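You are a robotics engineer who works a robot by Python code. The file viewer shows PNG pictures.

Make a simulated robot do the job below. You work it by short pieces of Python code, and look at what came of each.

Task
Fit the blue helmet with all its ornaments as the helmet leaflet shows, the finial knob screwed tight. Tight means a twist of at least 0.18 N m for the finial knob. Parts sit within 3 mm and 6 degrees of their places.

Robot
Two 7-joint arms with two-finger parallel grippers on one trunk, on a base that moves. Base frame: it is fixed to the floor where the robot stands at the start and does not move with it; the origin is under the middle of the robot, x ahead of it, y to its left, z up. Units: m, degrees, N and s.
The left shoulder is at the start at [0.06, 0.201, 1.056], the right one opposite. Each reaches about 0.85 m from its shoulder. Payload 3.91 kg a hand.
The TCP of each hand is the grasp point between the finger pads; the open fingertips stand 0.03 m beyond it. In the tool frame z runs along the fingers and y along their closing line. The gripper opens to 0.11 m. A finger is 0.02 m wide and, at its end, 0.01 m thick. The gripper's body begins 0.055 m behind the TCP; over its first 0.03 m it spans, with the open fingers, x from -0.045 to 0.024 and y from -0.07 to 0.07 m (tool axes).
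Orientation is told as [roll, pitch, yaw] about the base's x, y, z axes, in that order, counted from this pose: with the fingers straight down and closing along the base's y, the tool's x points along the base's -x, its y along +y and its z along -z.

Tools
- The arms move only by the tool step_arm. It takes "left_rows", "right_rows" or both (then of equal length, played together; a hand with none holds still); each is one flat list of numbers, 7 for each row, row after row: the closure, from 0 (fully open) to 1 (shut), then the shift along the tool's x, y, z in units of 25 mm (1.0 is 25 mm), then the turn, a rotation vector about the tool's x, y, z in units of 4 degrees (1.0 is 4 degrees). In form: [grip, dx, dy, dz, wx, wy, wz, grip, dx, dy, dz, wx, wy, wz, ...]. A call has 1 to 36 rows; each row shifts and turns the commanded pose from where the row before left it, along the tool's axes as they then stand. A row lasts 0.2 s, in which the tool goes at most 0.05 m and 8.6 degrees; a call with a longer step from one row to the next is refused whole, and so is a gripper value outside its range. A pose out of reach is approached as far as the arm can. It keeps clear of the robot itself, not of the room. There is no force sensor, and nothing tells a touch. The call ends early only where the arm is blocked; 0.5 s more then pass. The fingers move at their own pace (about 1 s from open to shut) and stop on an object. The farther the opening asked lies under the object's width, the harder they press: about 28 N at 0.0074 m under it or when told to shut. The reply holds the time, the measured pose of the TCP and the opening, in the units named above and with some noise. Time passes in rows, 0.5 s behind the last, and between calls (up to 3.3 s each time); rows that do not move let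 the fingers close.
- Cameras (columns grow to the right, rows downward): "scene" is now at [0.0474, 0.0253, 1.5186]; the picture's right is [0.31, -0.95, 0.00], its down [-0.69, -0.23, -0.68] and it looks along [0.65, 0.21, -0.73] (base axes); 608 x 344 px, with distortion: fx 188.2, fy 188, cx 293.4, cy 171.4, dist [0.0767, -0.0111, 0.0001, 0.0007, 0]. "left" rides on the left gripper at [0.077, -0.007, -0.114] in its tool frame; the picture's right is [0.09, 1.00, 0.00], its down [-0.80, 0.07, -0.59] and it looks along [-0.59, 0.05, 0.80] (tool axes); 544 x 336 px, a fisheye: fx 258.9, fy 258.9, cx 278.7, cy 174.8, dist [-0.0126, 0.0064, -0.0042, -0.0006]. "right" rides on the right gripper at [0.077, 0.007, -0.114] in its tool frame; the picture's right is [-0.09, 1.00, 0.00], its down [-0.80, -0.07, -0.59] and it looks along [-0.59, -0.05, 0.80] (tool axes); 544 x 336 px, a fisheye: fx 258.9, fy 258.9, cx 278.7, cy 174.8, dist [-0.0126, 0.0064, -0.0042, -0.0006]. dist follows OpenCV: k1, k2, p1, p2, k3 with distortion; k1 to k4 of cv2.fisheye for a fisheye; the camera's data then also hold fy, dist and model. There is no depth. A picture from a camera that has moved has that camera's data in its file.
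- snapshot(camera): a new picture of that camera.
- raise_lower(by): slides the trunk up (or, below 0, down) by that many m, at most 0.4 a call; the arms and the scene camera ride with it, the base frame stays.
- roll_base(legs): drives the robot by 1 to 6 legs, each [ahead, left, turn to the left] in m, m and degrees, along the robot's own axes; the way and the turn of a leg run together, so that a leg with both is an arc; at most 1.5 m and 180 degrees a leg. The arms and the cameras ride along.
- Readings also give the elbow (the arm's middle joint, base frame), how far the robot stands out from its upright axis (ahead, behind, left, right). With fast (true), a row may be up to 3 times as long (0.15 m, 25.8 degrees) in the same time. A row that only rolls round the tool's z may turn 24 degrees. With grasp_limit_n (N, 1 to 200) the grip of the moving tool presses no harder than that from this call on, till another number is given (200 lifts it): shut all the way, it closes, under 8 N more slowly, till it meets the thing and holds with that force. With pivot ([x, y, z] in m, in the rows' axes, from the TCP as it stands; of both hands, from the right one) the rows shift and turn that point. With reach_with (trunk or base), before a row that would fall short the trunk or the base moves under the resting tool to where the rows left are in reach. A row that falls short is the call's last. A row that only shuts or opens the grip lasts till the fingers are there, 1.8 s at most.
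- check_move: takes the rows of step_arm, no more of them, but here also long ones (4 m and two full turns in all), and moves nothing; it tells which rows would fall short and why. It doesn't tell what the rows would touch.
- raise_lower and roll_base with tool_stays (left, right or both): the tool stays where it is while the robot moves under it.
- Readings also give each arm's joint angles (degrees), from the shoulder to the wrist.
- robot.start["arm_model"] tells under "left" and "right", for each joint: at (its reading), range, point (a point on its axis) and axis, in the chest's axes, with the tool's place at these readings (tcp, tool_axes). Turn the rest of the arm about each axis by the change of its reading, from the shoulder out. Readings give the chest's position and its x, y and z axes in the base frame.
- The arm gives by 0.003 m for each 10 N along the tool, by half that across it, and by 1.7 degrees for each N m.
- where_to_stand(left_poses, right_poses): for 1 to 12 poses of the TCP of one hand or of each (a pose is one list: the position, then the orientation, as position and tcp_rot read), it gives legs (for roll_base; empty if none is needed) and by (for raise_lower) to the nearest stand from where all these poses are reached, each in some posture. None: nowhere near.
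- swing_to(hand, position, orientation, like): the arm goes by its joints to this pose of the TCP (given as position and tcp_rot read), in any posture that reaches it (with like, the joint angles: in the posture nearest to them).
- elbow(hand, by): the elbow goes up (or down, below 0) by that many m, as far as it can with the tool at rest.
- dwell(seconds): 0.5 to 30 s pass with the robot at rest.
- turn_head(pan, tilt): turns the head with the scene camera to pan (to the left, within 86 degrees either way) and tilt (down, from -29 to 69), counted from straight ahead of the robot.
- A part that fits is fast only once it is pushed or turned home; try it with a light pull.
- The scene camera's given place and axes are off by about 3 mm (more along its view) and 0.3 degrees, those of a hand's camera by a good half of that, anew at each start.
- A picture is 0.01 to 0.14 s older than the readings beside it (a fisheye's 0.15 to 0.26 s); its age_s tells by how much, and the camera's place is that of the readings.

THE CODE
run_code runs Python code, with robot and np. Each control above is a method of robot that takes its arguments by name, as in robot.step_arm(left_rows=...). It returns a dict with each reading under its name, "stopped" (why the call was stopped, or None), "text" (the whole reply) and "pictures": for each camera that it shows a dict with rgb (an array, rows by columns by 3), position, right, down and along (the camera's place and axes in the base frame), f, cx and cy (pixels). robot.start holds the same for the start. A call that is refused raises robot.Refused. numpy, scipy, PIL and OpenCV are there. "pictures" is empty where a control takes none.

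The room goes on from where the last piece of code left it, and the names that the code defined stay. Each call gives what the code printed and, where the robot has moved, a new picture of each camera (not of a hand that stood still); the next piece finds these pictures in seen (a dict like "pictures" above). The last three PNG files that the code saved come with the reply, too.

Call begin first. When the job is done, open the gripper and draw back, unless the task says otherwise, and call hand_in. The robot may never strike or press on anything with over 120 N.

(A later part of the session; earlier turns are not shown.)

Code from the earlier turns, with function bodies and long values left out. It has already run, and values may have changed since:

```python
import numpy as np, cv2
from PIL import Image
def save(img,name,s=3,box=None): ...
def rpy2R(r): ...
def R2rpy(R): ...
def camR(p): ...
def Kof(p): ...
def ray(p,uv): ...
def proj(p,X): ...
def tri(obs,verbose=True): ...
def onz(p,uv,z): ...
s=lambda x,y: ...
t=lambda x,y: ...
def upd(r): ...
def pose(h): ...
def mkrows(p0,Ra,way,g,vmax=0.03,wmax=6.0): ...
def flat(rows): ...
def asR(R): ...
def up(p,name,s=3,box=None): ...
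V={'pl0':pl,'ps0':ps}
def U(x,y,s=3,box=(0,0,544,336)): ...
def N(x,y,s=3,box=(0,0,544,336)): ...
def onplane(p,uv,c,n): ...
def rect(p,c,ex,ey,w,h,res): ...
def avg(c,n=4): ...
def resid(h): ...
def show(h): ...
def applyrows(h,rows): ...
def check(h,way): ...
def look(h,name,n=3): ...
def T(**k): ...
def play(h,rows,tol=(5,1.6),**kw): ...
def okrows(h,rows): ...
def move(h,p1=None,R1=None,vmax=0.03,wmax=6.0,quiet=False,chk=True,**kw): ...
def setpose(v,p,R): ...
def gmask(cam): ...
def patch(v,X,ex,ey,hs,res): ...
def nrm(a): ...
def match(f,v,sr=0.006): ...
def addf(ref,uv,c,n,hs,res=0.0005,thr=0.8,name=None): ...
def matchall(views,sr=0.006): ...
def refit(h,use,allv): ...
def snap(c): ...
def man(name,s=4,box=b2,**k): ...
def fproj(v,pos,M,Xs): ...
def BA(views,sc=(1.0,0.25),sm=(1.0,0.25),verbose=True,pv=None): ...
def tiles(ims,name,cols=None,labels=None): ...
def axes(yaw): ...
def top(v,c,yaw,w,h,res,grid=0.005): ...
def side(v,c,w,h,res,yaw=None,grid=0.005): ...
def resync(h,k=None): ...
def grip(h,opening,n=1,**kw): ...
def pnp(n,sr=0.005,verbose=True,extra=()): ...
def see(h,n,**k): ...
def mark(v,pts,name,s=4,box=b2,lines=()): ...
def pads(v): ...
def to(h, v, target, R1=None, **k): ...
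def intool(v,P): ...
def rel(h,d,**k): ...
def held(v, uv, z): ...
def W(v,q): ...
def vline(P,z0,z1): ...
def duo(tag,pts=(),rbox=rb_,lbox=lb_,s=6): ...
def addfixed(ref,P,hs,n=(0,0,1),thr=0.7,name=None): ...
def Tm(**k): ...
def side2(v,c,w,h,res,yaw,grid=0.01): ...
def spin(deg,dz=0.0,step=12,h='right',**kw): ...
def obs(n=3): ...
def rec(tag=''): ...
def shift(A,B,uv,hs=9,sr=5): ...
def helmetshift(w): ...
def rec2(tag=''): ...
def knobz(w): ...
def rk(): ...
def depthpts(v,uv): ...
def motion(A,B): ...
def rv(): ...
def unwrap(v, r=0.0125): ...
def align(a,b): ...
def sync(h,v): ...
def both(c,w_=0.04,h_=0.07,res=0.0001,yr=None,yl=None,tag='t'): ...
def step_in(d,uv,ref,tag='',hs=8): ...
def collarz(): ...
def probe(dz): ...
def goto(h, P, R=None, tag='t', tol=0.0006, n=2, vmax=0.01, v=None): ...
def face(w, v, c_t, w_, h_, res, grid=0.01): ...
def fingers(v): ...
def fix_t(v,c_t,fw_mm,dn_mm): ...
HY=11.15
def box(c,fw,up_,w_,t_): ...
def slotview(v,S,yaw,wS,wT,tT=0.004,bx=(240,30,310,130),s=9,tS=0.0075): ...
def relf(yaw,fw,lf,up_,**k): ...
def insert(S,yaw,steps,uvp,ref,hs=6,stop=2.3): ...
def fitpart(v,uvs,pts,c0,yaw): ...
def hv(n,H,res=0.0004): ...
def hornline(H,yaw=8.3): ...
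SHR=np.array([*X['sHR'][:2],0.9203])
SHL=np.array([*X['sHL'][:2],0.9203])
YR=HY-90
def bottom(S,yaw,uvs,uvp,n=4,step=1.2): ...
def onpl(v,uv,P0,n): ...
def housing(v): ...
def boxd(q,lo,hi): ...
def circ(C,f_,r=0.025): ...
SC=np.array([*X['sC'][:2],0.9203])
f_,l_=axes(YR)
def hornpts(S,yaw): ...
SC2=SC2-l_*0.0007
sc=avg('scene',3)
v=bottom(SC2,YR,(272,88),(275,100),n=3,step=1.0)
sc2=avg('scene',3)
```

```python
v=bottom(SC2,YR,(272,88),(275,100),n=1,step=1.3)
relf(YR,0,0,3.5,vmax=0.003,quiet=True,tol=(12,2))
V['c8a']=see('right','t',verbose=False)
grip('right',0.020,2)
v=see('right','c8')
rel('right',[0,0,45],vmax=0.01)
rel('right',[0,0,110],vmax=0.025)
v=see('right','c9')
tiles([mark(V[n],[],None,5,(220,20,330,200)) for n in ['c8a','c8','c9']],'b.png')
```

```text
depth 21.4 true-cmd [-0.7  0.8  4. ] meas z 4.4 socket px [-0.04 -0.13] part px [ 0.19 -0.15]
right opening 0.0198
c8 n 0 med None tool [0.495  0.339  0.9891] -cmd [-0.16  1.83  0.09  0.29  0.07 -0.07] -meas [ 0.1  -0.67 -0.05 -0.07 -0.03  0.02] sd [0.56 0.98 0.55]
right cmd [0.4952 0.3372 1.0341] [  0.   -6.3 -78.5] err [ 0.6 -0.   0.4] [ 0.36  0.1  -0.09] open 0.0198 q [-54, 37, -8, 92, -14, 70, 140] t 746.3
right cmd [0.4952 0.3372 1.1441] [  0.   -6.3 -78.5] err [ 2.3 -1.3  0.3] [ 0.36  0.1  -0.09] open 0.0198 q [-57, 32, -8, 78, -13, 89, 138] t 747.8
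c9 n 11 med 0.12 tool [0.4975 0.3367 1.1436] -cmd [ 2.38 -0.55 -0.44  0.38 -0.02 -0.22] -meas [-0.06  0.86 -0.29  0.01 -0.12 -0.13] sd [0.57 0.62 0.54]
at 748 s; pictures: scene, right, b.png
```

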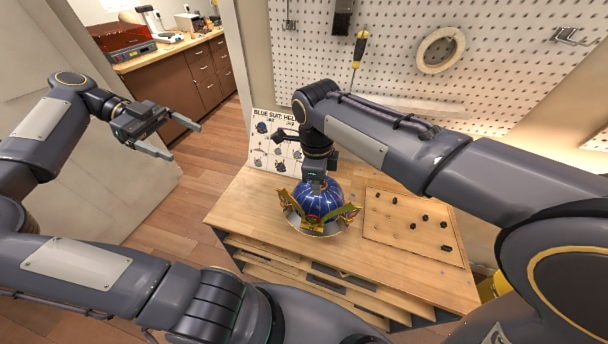

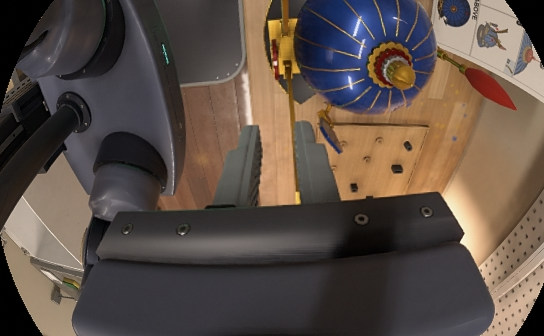

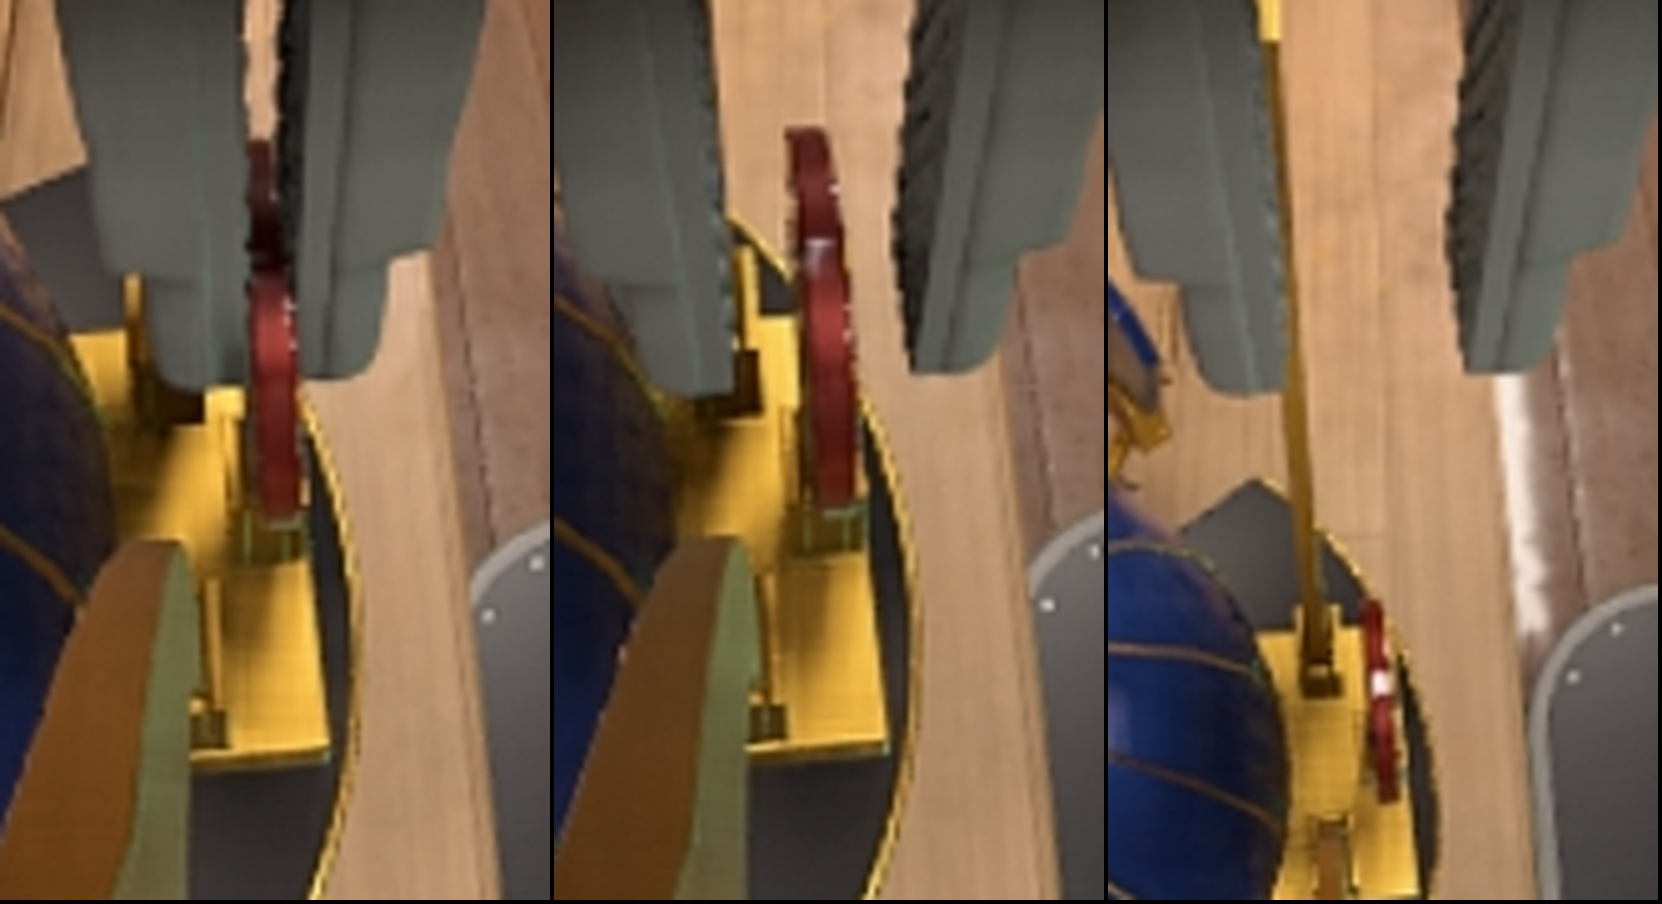

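```python
check('right',[(np.array([0.47,0.32,1.18]),rpy2R([0,-10,-40])),(np.array([0.44,0.32,1.16]),rpy2R([0,-12,11])),(np.array([0.42,0.315,1.10]),rpy2R([0,-12,11]))])
move('right',np.array([0.47,0.32,1.18]),[0,-10,-40],vmax=0.03,quiet=True)
move('right',np.array([0.44,0.32,1.16]),[0,-12,11],vmax=0.03,quiet=True)
grip('right',0.11,1)
move('right',np.array([0.42,0.315,1.12]),[0,-12,11],vmax=0.02)
v=see('right','f0')
up(v,'a.png',5,(110,0,440,200))
```

```text
every row is in reach
right opening 0.1097
right cmd [0.42  0.315 1.12 ] [  0. -12.  11.] err [ 1.1  1.9 -0.9] [-0.02  0.1   0.1 ] open 0.1097 q [-54, 18, 9, 102, -23, 73, 68] t 754.6
f0 n 7 med 0.07 tool [0.4208 0.317  1.1197] -cmd [ 0.77  1.96 -0.32  0.06  0.08 -0.03] -meas [-0.53 -0.04  0.28  0.08 -0.02 -0.13] sd [0.5  0.45 0.52]
at 755 s; pictures: scene, right, a.png
```

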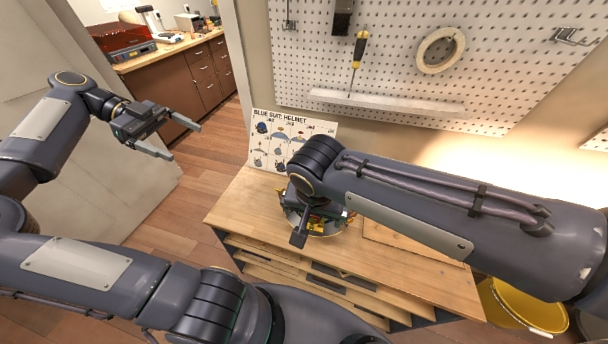

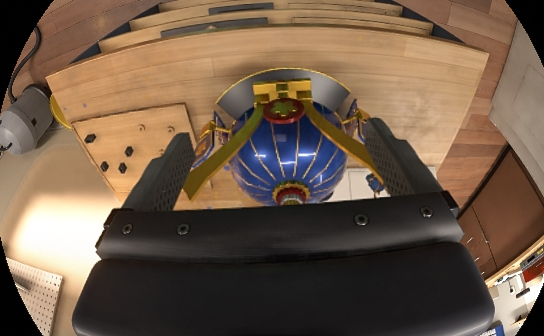

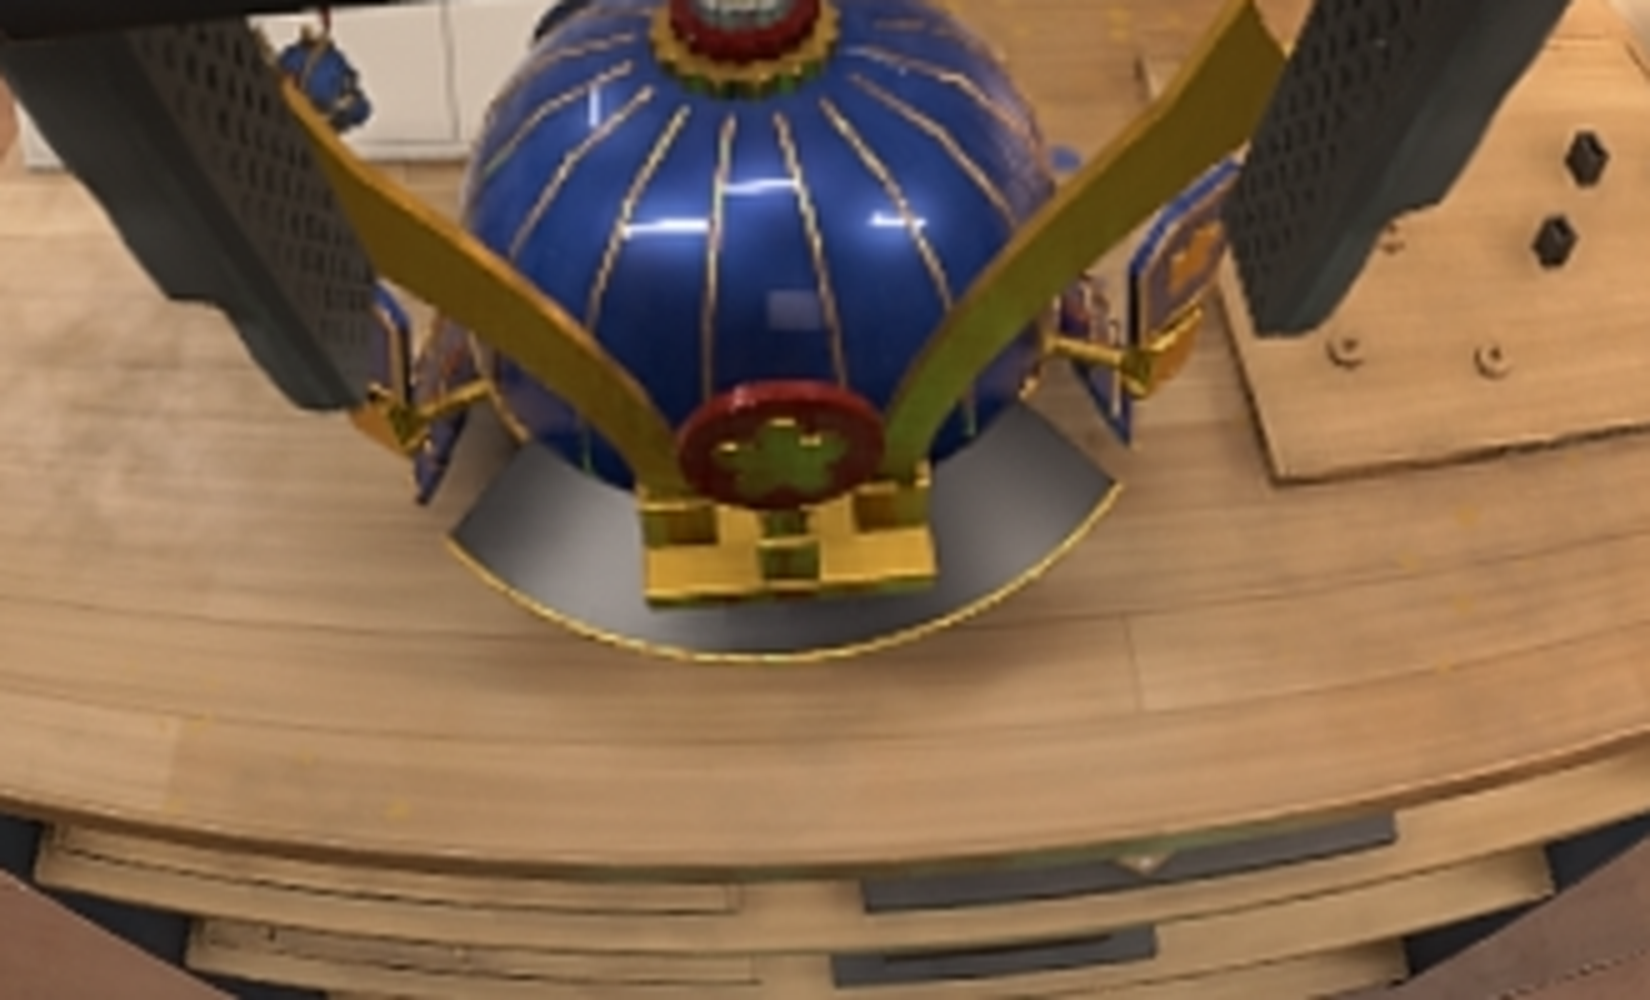

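```python
move('right',np.array([0.43,0.32,1.14]),[0,-32,11],vmax=0.02)
v=see('right','f1')
up(v,'a.png',5,(110,0,440,210))
im1=side2(v,SC+np.array([0,0,0.03]),0.08,0.10,0.000125,HY)
im2=side2(v,(SHL+SHR)/2+np.array([0,0,0.08]),0.28,0.2,0.00025,HY)
tiles([im1],'b.png');tiles([im2],'c.png')
```

```text
right cmd [0.43 0.32 1.14] [  0. -32.  11.] err [-0.4  0.1 -0.6] [0.42 0.08 0.06] open 0.1097 q [-62, 15, 9, 109, -42, 68, 82] t 756.9
f1 n 7 med 0.15 tool [0.4296 0.3207 1.1398] -cmd [-0.36  0.7  -0.18  0.45  0.05  0.11] -meas [ 0.04  0.6   0.32  0.03 -0.03  0.14] sd [0.41 0.55 0.42]
at 757 s; pictures: scene, right, a.png, b.png, c.png
```

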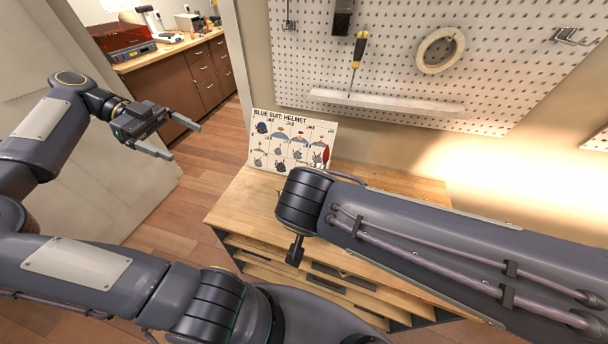

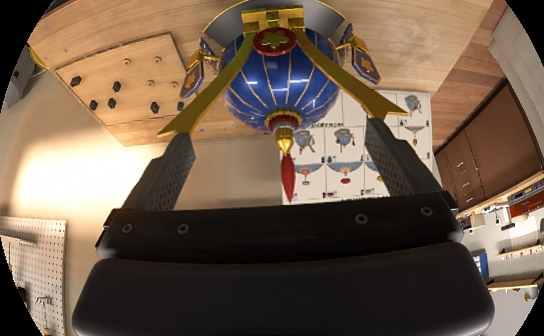

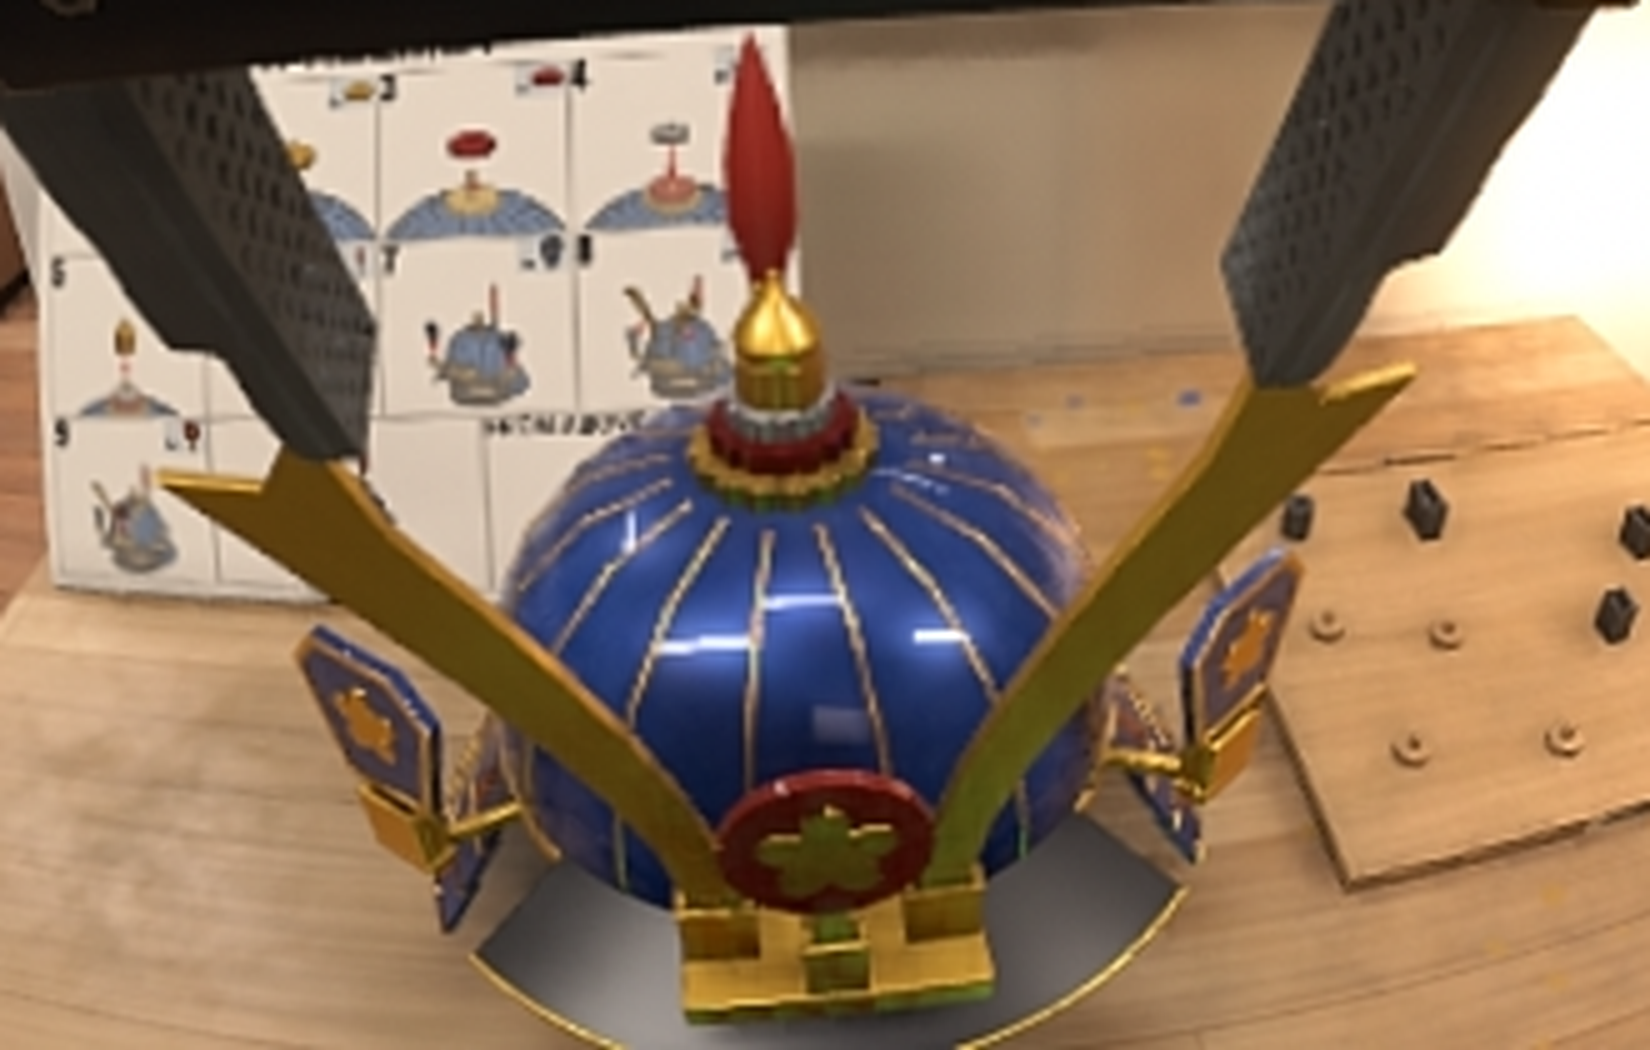

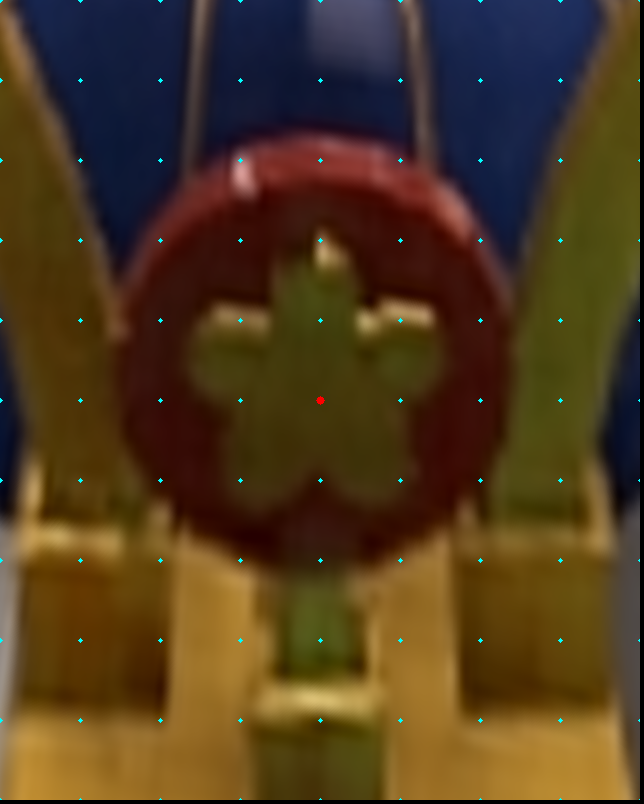

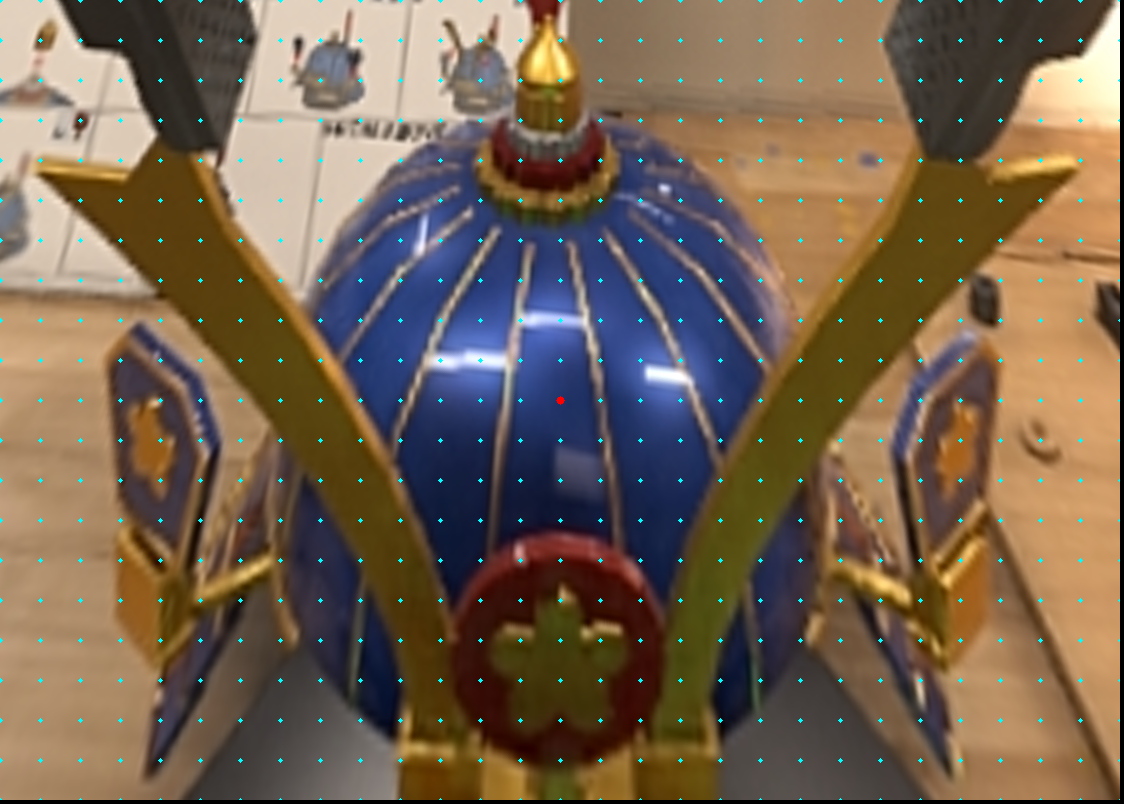

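```python
move('right',np.array([0.42,0.28,1.19]),[0,-25,11],vmax=0.025,quiet=True)
move('right',np.array([0.46,-0.05,1.17]),[0,-25,25],vmax=0.035)
v=see('right','f2')
up(V['l3'],'a.png',3)
up(V['y1'],'b.png',7,(10,110,250,270))
sc=avg('scene',4)
Image.fromarray(np.ascontiguousarray(mark(sc,[],None,8,(235,100,405,245))[::-1,::-1])).save('c.png')
```

```text
right cmd [ 0.46 -0.05  1.17] [  0. -25.  25.] err [-0.9 -2.4  1.7] [ 0.25 -0.11 -0.32] open 0.1097 q [-51, -41, -24, 114, -37, 88, 6] t 761.5
f2 n 16 med 0.12 tool [ 0.4585 -0.0519  1.1714] -cmd [-1.52 -1.91  1.41  0.39 -0.17 -0.27] -meas [-0.12  0.39 -0.09  0.02 -0.01  0.2 ] sd [0.42 0.55 0.48]
at 762 s; pictures: scene, right, a.png, b.png, c.png
```

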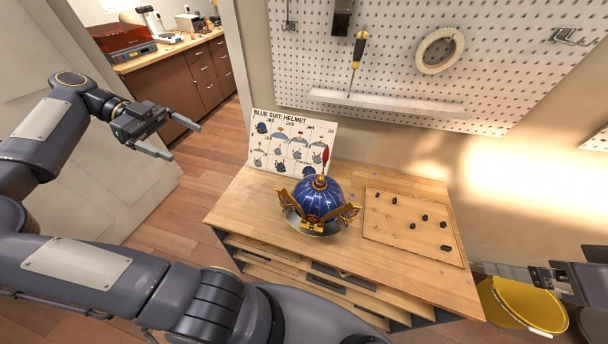

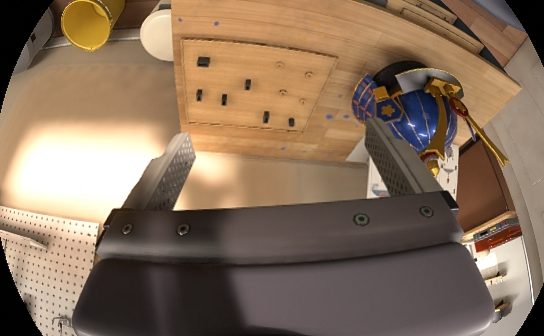

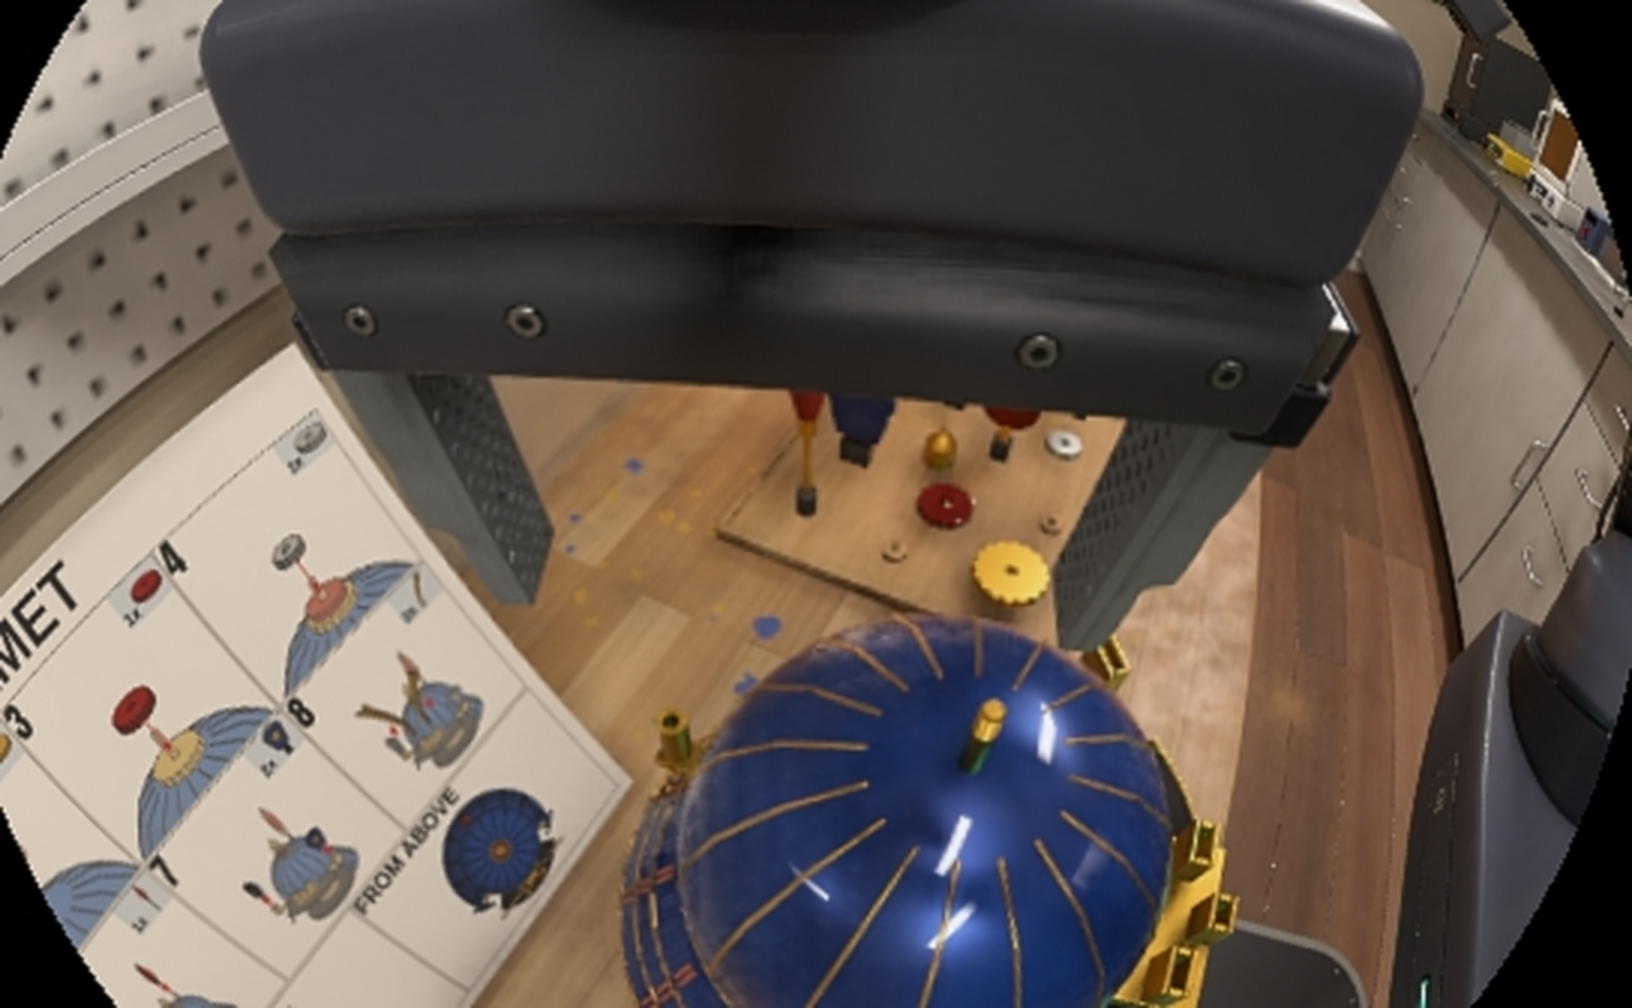

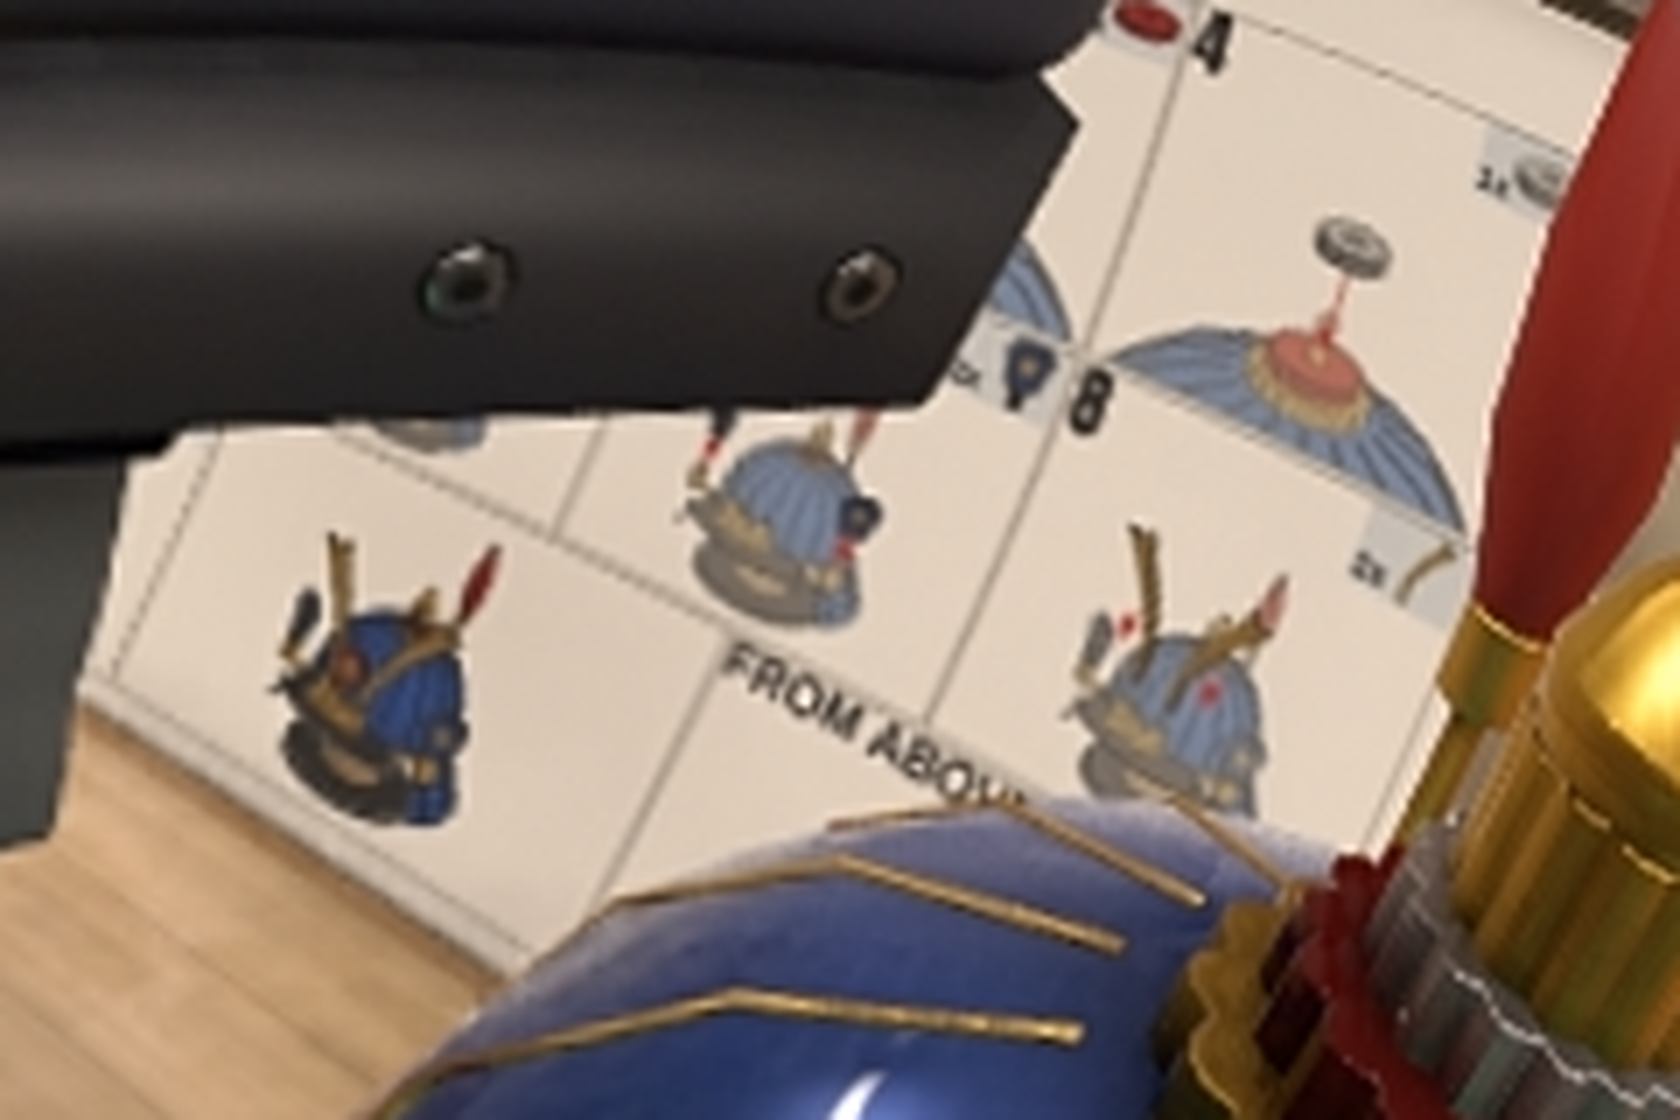

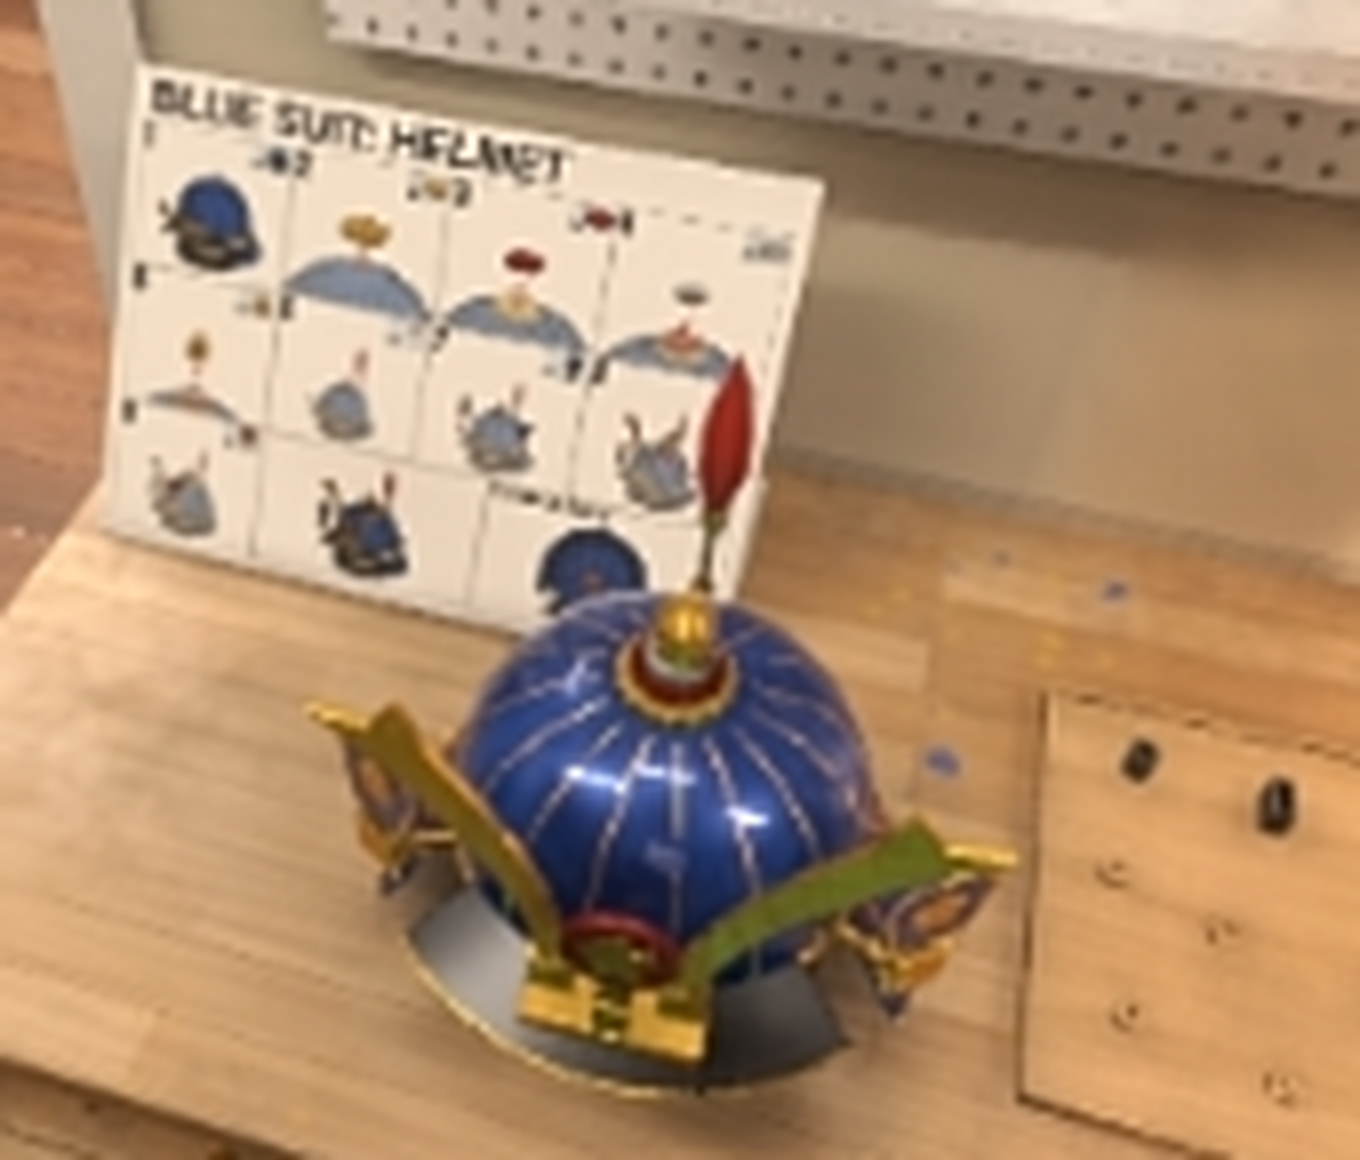

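```python
r=upd(robot.dwell(seconds=4));sc2=avg('scene',4)
for nm,uv in dict(hornL=(283,189),hornR=(350,204),crest=(312,218),plume=(326,155),knob=(321,179),wingR=(352,214)).items(): print(nm,np.round(shift(sc,sc2,uv,4),2))
print(r['text'][:900])
```

```text
hornL [-0.05  0.03]
hornR [ 0.05 -0.02]
crest [-0.04  0.03]
plume [-0.03 -0.13]
knob [0.05 0.01]
wingR [0.01 0.07]
clock: 766.0
left_position: [0.4188, 0.696, 1.2118]
left_tcp_rot: [0.0, -65.1, -76.1]
left_opening: 0.11
left_joint angles: [97.0, 36.4, 89.6, 66.5, 9.4, 112.7, -89.0]
left_elbow: [0.1216, 0.7058, 1.2443]
right_position: [0.4586, -0.0522, 1.17]
right_tcp_rot: [0.3, -25.3, 24.4]
right_opening: 0.1097
right_joint angles: [-51.0, -41.5, -23.5, 114.5, -37.1, 87.7, 5.7]
right_elbow: [0.1306, -0.2381, 1.2361]
trunk travel left (down, up): [-0.5, 0.09]
robot x, y, heading: [0.1506, 0.222, 7.8]
stands out: [0.401, 0.287, 0.675, 0.53]
chest position: [0.152, 0.222, 1.0574]
chest axes: [[0.9907, 0.1363, -0.0004], [-0.1363, 0.9907, -0.0004], [0.0003, 0.0005, 1.0]]
head pan, tilt: [18.2, 46.9]
at 766 s; pictures: scene
```

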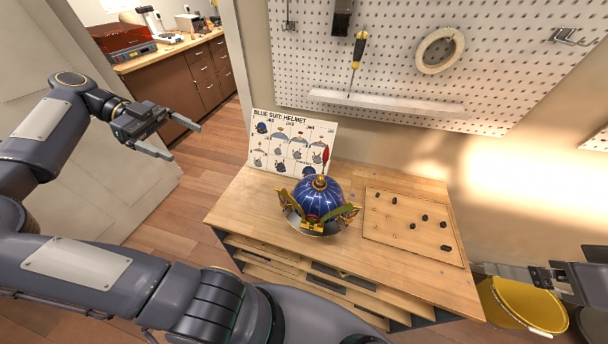

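Request:
hand_in()

```text
Handed in.
```

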